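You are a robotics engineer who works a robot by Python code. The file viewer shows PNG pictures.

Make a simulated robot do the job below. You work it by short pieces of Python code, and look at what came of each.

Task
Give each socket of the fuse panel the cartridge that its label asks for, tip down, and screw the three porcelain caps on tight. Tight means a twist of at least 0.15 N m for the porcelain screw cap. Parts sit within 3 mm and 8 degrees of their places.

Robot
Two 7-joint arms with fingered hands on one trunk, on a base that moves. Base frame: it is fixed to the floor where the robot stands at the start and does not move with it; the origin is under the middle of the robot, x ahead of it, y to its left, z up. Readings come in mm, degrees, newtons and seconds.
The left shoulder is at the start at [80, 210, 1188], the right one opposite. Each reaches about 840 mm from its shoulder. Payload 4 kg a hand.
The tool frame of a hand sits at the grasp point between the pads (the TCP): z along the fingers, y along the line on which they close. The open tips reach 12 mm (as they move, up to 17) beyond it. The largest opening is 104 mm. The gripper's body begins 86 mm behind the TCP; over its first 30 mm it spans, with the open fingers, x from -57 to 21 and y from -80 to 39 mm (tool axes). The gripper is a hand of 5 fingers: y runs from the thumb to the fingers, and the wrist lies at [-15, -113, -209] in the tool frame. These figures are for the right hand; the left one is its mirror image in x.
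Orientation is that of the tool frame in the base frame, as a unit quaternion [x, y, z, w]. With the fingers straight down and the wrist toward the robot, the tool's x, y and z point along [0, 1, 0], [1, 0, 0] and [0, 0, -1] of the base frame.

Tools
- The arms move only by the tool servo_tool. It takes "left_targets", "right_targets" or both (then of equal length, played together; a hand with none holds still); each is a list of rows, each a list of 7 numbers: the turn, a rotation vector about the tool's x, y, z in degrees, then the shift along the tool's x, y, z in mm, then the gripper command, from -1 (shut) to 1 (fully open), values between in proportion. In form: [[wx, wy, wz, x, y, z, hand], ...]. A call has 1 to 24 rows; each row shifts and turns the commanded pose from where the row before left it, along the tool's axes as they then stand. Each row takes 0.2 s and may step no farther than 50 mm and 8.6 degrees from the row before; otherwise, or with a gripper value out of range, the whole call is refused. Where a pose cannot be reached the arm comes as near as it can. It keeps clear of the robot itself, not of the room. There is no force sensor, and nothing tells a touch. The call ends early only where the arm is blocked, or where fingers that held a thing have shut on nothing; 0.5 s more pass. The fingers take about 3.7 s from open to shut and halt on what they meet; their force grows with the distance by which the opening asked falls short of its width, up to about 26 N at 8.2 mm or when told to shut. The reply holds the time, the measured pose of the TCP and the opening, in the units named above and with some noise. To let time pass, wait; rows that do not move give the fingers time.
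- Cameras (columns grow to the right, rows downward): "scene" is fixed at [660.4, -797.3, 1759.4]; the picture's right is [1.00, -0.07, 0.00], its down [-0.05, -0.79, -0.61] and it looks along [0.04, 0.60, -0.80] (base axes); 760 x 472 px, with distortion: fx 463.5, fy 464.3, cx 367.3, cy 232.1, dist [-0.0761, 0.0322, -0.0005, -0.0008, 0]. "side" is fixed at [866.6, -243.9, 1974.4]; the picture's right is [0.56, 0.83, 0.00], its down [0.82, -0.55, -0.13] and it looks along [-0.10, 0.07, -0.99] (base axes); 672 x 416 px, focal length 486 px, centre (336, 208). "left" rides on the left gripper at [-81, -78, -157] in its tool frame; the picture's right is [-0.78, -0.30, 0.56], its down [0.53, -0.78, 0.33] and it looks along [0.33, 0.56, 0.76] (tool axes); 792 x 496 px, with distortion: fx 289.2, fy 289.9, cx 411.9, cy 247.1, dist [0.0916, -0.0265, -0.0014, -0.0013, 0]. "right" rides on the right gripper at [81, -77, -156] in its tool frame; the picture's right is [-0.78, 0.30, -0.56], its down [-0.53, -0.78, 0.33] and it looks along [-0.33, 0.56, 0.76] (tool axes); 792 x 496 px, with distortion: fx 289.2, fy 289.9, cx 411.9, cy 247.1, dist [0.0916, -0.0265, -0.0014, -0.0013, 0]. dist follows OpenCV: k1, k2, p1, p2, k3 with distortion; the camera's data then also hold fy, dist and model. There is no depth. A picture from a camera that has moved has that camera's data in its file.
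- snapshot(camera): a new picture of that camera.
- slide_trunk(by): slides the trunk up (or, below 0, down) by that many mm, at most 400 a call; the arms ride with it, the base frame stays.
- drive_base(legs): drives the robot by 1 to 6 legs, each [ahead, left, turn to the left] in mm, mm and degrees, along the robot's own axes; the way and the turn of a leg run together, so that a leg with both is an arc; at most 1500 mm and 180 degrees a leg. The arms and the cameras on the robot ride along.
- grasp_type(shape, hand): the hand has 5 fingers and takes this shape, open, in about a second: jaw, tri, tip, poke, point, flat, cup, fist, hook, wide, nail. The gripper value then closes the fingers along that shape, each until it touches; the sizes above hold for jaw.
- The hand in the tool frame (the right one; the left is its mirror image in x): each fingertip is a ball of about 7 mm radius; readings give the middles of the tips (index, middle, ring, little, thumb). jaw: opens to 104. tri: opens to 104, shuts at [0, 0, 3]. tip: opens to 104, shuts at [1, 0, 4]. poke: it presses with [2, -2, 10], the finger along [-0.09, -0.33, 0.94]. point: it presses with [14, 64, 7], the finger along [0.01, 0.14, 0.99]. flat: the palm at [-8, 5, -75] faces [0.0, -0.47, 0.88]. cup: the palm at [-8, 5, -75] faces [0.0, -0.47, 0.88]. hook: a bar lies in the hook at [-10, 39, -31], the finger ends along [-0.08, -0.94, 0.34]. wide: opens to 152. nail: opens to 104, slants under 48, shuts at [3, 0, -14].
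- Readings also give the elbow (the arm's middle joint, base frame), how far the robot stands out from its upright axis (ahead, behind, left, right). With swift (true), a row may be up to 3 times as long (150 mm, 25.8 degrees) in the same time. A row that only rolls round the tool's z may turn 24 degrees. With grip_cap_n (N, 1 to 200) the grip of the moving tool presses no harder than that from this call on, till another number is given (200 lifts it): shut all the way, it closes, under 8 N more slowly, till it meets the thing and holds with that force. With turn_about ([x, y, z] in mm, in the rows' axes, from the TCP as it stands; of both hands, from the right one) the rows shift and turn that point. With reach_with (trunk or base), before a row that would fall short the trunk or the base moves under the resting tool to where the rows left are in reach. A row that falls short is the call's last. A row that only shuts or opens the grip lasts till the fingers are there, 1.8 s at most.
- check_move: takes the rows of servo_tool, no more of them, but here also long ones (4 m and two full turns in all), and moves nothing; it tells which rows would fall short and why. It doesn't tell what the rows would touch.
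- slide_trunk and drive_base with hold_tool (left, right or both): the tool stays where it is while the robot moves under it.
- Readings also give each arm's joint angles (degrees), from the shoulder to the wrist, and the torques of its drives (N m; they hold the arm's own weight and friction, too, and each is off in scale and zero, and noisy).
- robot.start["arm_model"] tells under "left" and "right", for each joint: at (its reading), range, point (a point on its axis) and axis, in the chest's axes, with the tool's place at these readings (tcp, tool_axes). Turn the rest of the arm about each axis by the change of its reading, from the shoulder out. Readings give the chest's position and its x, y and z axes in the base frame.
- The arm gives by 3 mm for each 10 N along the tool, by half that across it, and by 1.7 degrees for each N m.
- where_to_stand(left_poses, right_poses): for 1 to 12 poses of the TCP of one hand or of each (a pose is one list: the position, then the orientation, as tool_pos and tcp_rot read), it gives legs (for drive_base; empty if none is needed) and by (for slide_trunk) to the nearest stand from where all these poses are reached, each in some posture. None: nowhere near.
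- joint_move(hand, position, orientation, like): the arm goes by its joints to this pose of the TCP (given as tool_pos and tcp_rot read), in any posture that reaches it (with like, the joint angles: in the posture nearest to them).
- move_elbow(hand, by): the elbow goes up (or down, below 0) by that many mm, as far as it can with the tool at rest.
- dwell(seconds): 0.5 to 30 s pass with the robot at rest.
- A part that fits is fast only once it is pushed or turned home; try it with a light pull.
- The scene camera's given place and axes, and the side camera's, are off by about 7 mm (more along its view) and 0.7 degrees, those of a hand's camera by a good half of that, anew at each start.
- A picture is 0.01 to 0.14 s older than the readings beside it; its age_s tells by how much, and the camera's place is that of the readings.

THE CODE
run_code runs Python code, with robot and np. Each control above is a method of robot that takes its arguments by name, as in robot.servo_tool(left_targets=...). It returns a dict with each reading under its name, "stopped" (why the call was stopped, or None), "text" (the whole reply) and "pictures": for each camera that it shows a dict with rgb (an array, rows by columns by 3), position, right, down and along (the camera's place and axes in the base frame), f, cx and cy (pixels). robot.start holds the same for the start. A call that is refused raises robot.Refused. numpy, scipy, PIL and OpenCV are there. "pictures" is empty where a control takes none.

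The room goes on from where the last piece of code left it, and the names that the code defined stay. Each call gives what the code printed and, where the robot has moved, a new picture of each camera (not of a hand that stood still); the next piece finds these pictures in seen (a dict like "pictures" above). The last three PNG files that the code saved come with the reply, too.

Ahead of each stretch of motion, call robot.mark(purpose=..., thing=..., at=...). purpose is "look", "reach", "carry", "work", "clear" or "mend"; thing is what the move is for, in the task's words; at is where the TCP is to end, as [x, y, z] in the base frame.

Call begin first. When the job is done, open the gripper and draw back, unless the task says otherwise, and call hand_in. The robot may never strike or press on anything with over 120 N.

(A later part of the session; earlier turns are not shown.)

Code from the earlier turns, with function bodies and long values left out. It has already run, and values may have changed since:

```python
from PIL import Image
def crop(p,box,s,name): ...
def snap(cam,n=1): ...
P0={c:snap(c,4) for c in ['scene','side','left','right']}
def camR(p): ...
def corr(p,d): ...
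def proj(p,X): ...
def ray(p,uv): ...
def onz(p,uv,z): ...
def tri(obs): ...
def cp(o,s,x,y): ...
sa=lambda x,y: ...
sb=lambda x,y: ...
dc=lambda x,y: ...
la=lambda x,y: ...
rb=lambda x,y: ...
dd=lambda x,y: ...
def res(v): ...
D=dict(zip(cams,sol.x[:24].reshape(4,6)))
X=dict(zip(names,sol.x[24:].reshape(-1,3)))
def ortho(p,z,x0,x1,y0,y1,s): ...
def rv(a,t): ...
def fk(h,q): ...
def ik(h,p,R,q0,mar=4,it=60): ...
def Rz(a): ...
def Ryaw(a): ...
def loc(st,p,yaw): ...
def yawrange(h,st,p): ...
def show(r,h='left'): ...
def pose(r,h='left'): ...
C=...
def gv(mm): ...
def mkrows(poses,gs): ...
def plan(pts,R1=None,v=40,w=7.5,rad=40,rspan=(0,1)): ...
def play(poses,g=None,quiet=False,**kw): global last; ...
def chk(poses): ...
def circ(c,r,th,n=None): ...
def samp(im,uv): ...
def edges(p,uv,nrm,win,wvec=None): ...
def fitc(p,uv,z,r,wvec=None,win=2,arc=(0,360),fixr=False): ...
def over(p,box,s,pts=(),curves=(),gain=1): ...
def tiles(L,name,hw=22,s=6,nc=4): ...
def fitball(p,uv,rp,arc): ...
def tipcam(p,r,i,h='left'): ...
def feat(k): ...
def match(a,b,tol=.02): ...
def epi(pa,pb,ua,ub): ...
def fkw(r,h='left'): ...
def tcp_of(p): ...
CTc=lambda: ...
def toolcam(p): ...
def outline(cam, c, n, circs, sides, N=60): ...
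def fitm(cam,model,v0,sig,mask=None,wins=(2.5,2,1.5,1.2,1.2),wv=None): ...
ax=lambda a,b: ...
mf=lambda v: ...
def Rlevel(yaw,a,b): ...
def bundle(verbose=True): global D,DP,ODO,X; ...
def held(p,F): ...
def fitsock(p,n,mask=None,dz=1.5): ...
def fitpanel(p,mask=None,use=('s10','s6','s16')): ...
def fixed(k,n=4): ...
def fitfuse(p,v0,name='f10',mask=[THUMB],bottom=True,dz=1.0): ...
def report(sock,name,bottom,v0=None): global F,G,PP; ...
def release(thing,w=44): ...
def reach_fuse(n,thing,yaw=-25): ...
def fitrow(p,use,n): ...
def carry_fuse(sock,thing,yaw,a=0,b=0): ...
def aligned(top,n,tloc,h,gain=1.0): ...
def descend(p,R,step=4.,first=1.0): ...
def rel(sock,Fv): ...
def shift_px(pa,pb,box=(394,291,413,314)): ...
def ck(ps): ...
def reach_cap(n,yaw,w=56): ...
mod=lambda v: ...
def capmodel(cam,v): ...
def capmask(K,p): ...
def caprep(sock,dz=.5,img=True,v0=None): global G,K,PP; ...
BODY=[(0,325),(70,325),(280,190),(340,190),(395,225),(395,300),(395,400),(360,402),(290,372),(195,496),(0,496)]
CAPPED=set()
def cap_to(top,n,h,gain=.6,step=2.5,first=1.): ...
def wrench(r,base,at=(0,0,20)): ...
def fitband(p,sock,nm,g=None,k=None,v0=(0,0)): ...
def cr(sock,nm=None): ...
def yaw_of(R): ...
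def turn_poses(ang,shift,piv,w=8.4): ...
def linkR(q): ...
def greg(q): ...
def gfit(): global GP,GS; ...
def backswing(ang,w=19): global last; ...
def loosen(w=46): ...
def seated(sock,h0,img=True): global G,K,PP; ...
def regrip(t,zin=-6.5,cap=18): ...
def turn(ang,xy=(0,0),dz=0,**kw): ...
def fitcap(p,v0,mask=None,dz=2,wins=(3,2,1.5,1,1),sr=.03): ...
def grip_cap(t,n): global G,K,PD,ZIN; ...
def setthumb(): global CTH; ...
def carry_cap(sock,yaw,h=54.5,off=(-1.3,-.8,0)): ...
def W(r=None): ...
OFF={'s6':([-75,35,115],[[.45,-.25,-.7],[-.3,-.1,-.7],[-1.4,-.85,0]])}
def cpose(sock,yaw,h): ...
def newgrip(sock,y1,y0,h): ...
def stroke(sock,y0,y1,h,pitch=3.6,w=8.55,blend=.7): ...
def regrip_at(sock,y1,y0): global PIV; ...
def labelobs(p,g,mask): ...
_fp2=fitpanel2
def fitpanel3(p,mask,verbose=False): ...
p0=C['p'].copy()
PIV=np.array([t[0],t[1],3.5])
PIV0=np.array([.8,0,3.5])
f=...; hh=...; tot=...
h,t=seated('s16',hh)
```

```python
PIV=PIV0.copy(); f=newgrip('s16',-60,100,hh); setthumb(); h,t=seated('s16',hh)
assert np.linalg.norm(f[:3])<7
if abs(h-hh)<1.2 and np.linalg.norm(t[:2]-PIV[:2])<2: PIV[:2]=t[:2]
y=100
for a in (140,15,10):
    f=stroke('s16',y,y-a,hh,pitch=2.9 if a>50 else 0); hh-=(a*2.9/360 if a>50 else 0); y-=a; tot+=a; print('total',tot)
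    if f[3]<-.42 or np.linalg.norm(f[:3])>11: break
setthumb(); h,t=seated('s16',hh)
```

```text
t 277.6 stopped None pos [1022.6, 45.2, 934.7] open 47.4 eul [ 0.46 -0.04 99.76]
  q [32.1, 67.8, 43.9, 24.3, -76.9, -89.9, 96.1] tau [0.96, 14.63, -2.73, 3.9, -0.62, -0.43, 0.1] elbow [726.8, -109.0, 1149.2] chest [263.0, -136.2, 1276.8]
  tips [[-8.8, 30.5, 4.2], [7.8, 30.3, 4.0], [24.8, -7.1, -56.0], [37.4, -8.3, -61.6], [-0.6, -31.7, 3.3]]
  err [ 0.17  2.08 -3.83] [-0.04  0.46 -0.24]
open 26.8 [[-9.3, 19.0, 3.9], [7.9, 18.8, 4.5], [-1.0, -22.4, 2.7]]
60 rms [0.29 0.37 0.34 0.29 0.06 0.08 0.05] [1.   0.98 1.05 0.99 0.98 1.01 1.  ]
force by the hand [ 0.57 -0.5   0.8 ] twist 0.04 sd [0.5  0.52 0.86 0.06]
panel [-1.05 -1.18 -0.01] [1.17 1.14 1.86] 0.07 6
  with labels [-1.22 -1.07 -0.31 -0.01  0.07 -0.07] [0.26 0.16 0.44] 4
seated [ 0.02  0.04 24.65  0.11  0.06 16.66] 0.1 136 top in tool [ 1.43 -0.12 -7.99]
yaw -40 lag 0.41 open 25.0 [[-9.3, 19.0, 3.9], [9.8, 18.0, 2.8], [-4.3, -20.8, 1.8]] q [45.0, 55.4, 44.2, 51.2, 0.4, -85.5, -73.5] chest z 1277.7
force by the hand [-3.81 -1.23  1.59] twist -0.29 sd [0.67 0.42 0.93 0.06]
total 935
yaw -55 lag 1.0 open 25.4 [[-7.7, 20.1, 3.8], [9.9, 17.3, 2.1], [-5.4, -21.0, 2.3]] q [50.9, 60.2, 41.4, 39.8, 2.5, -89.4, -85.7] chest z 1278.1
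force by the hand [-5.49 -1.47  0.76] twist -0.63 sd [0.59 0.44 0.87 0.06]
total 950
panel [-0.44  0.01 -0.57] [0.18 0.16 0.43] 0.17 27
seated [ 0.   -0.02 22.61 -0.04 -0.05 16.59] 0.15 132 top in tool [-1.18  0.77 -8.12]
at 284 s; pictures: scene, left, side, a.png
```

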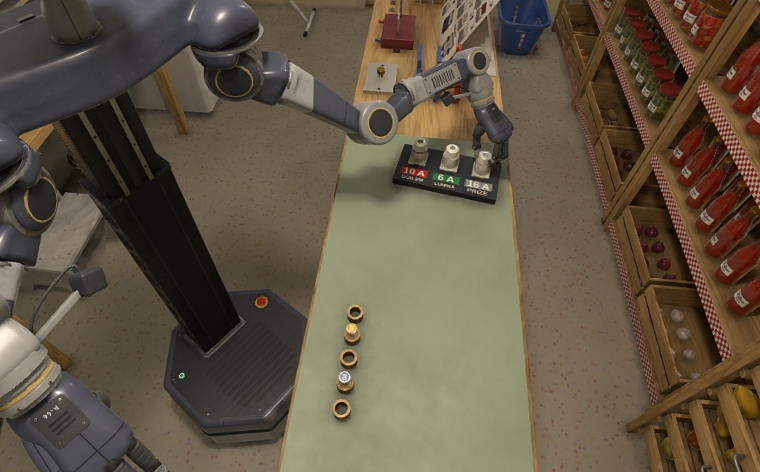

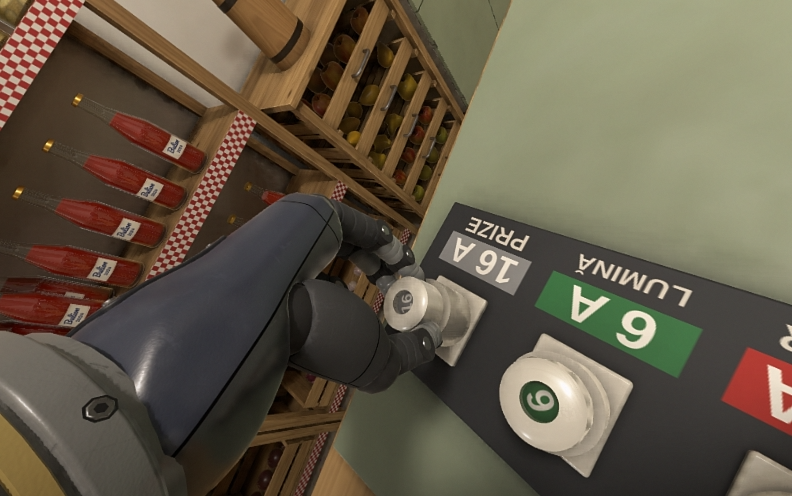

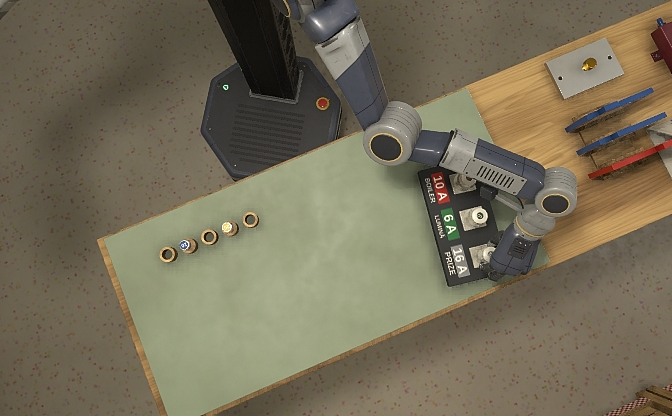

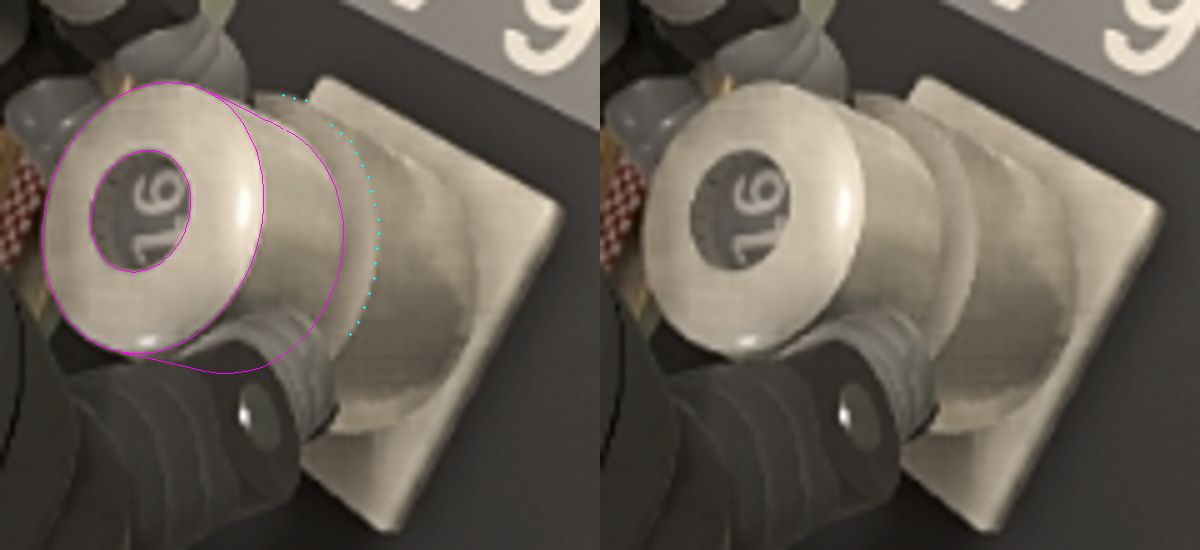

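```python
CAPPED.add('s16')
end=np.array([760,50,1070.])
robot.mark(purpose='clear',thing='porcelain screw cap',at=end.tolist())
r=play([(C['p'],C['R'])],gv(47),quiet=True); assert r['left_opening']>42
ps=plan([C['p']+[0,0,70],end],Ryaw(-10),v=42,rad=35,rspan=(.1,1)); assert ck(ps).startswith('every row')
r=play(ps,1.0)
PF=snap('left',4); G=_fp2(PF,[BODY]); q=corr(PF,D['left']); cvs=[]
for s in ('s10','s6','s16'):
    mod=lambda v:outline(q,X[s]+G['v']+v[:3],np.array([np.radians(v[3]),np.radians(v[4]),-1]),[(1.8,v[5],0),(0,7.42,0)],[(2.5,19,v[5])])
    k=fitm(q,mod,[0,0,22.8,0,0,16.65],[.5,.5,3,3,3,.15],None,wins=(2,1.5,1,1)); print(s,k['v'],k['sd']); cvs+=k['cv']
u=proj(q,X['s6'])[0].astype(int)
Image.fromarray(over(PF,(u[0]-70,u[1]-90,u[0]+150,u[1]+130),5)).save('a.png')
a=snap('side',3); Image.fromarray(np.clip(np.abs(a['rgb'].astype(int)-P0['side']['rgb'])*3,0,255).astype(np.uint8)).resize((1344,832)).save('b.png')
```

```text
t 289.0 stopped None pos [762.3, 49.5, 1064.8] open 103.7 eul [-0.18  0.15 -9.98]
  q [14.6, 71.2, 81.3, 128.4, -40.7, -114.3, -91.3] tau [1.2, 7.28, -4.2, 0.84, 0.61, -0.24, 0.06] elbow [702.4, -193.6, 1179.5] chest [263.5, -136.9, 1276.6]
  tips [[-8.9, 58.8, 3.7], [9.2, 58.9, 4.3], [24.2, -7.0, -54.7], [36.1, -8.5, -61.9], [0.2, -58.3, 1.3]]
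  err [ 2.3 -0.5 -5.2] [-0.15  0.18  0.02]
panel [-0.09  1.11  0.43] [0.53 0.25 0.63] 0.1 102
s10 [-0.02  0.14 23.2  -0.58 -1.41 16.67] [0.4  0.28 0.62 0.89 0.85 0.1 ]
s6 [ 0.09  0.   23.9  -0.59 -3.28 16.6 ] [0.47 0.26 0.58 1.34 1.39 0.12]
s16 [ 0.04 -0.06 22.93 -0.05 -0.56 16.66] [0.49 0.17 0.42 0.88 0.93 0.11]
at 289 s; pictures: scene, left, side, a.png, b.png
```

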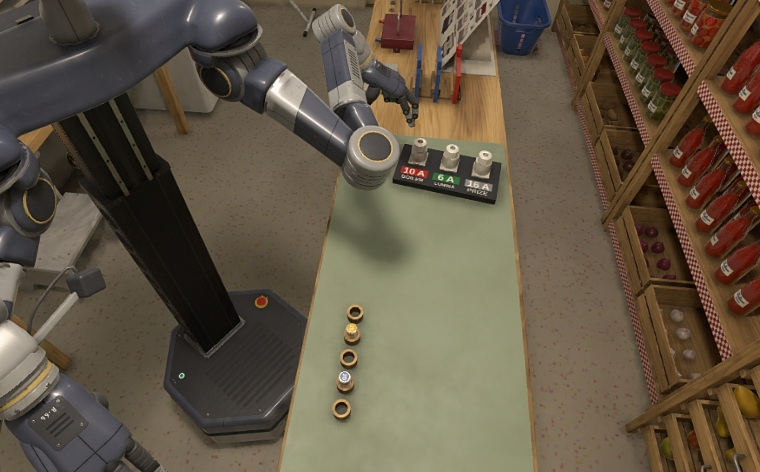

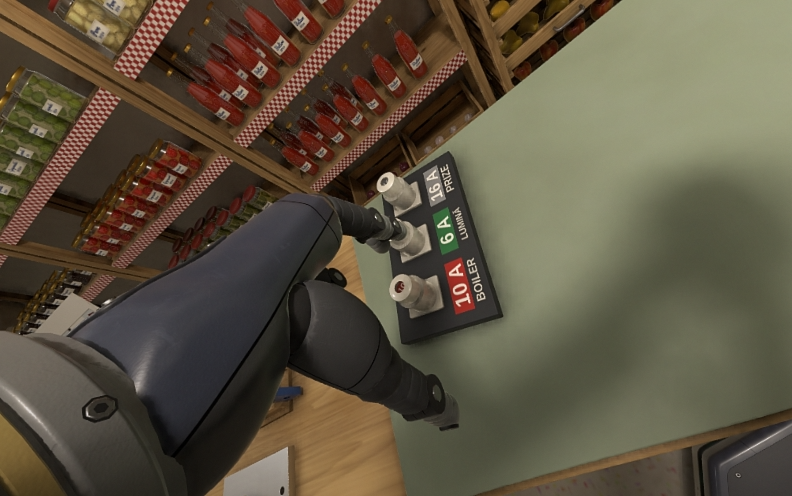

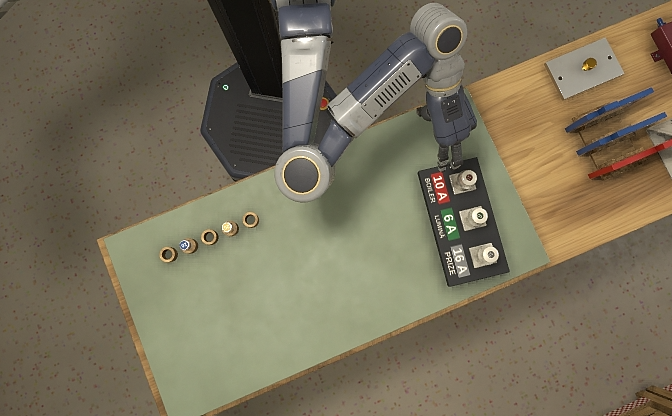

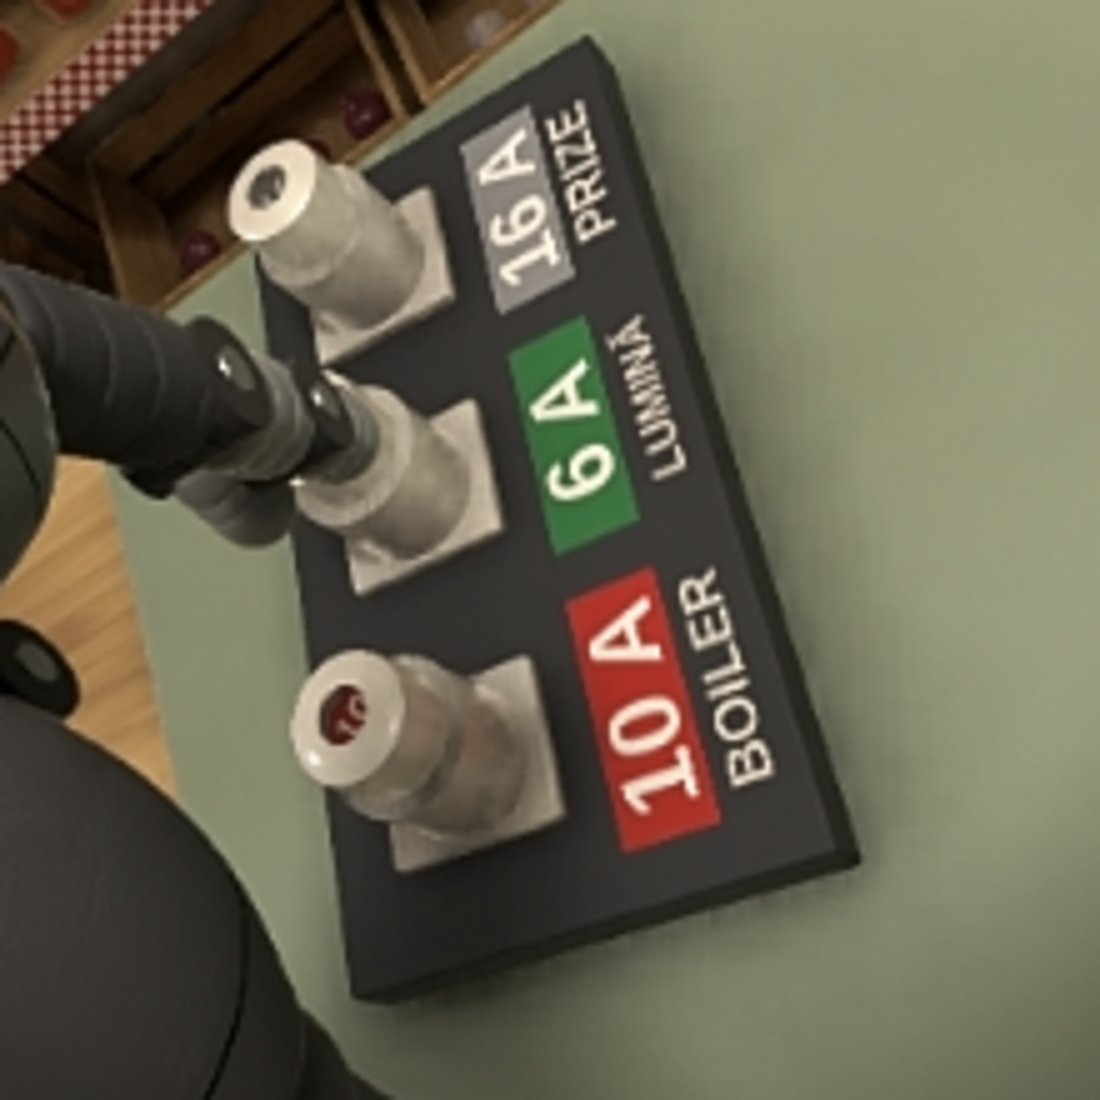

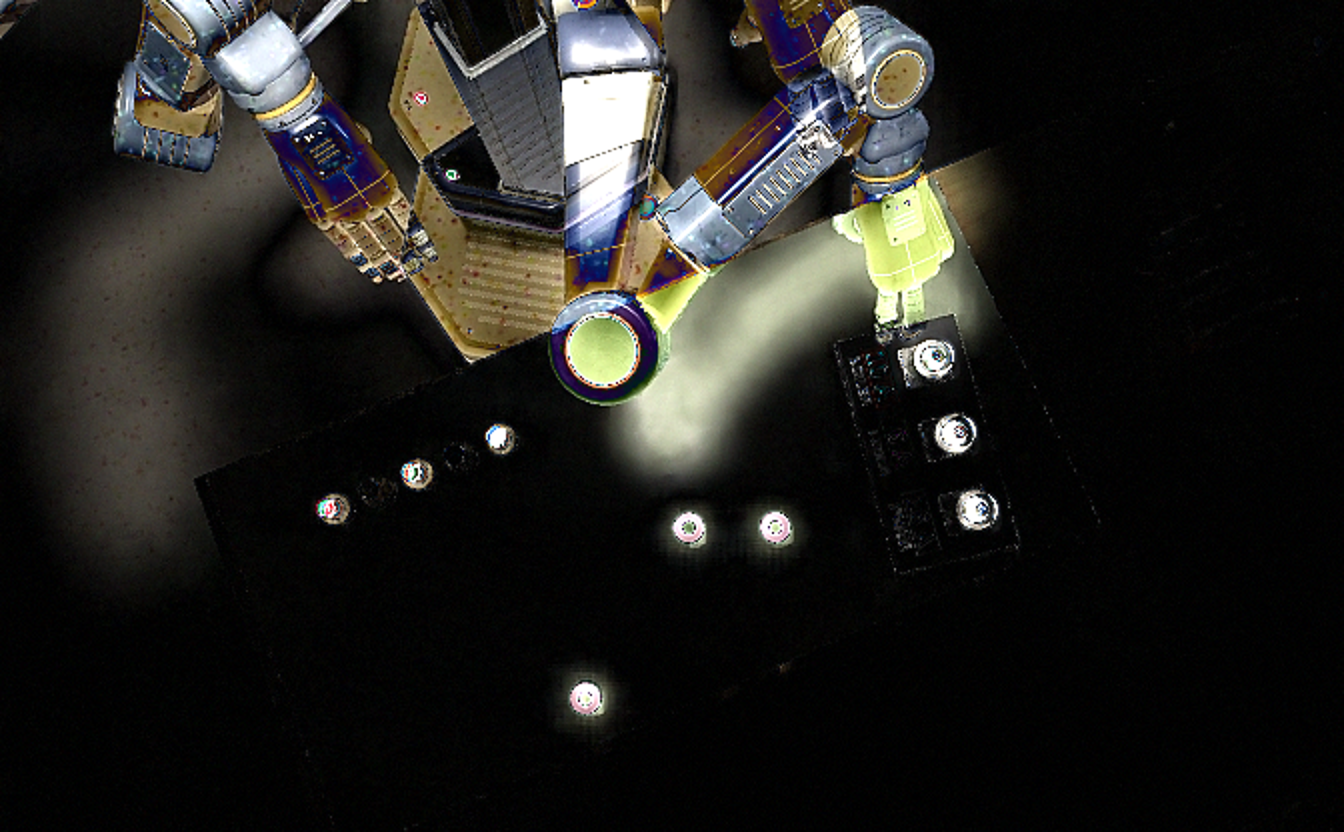

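Request:
hand_in()

```text
Handed in.
```

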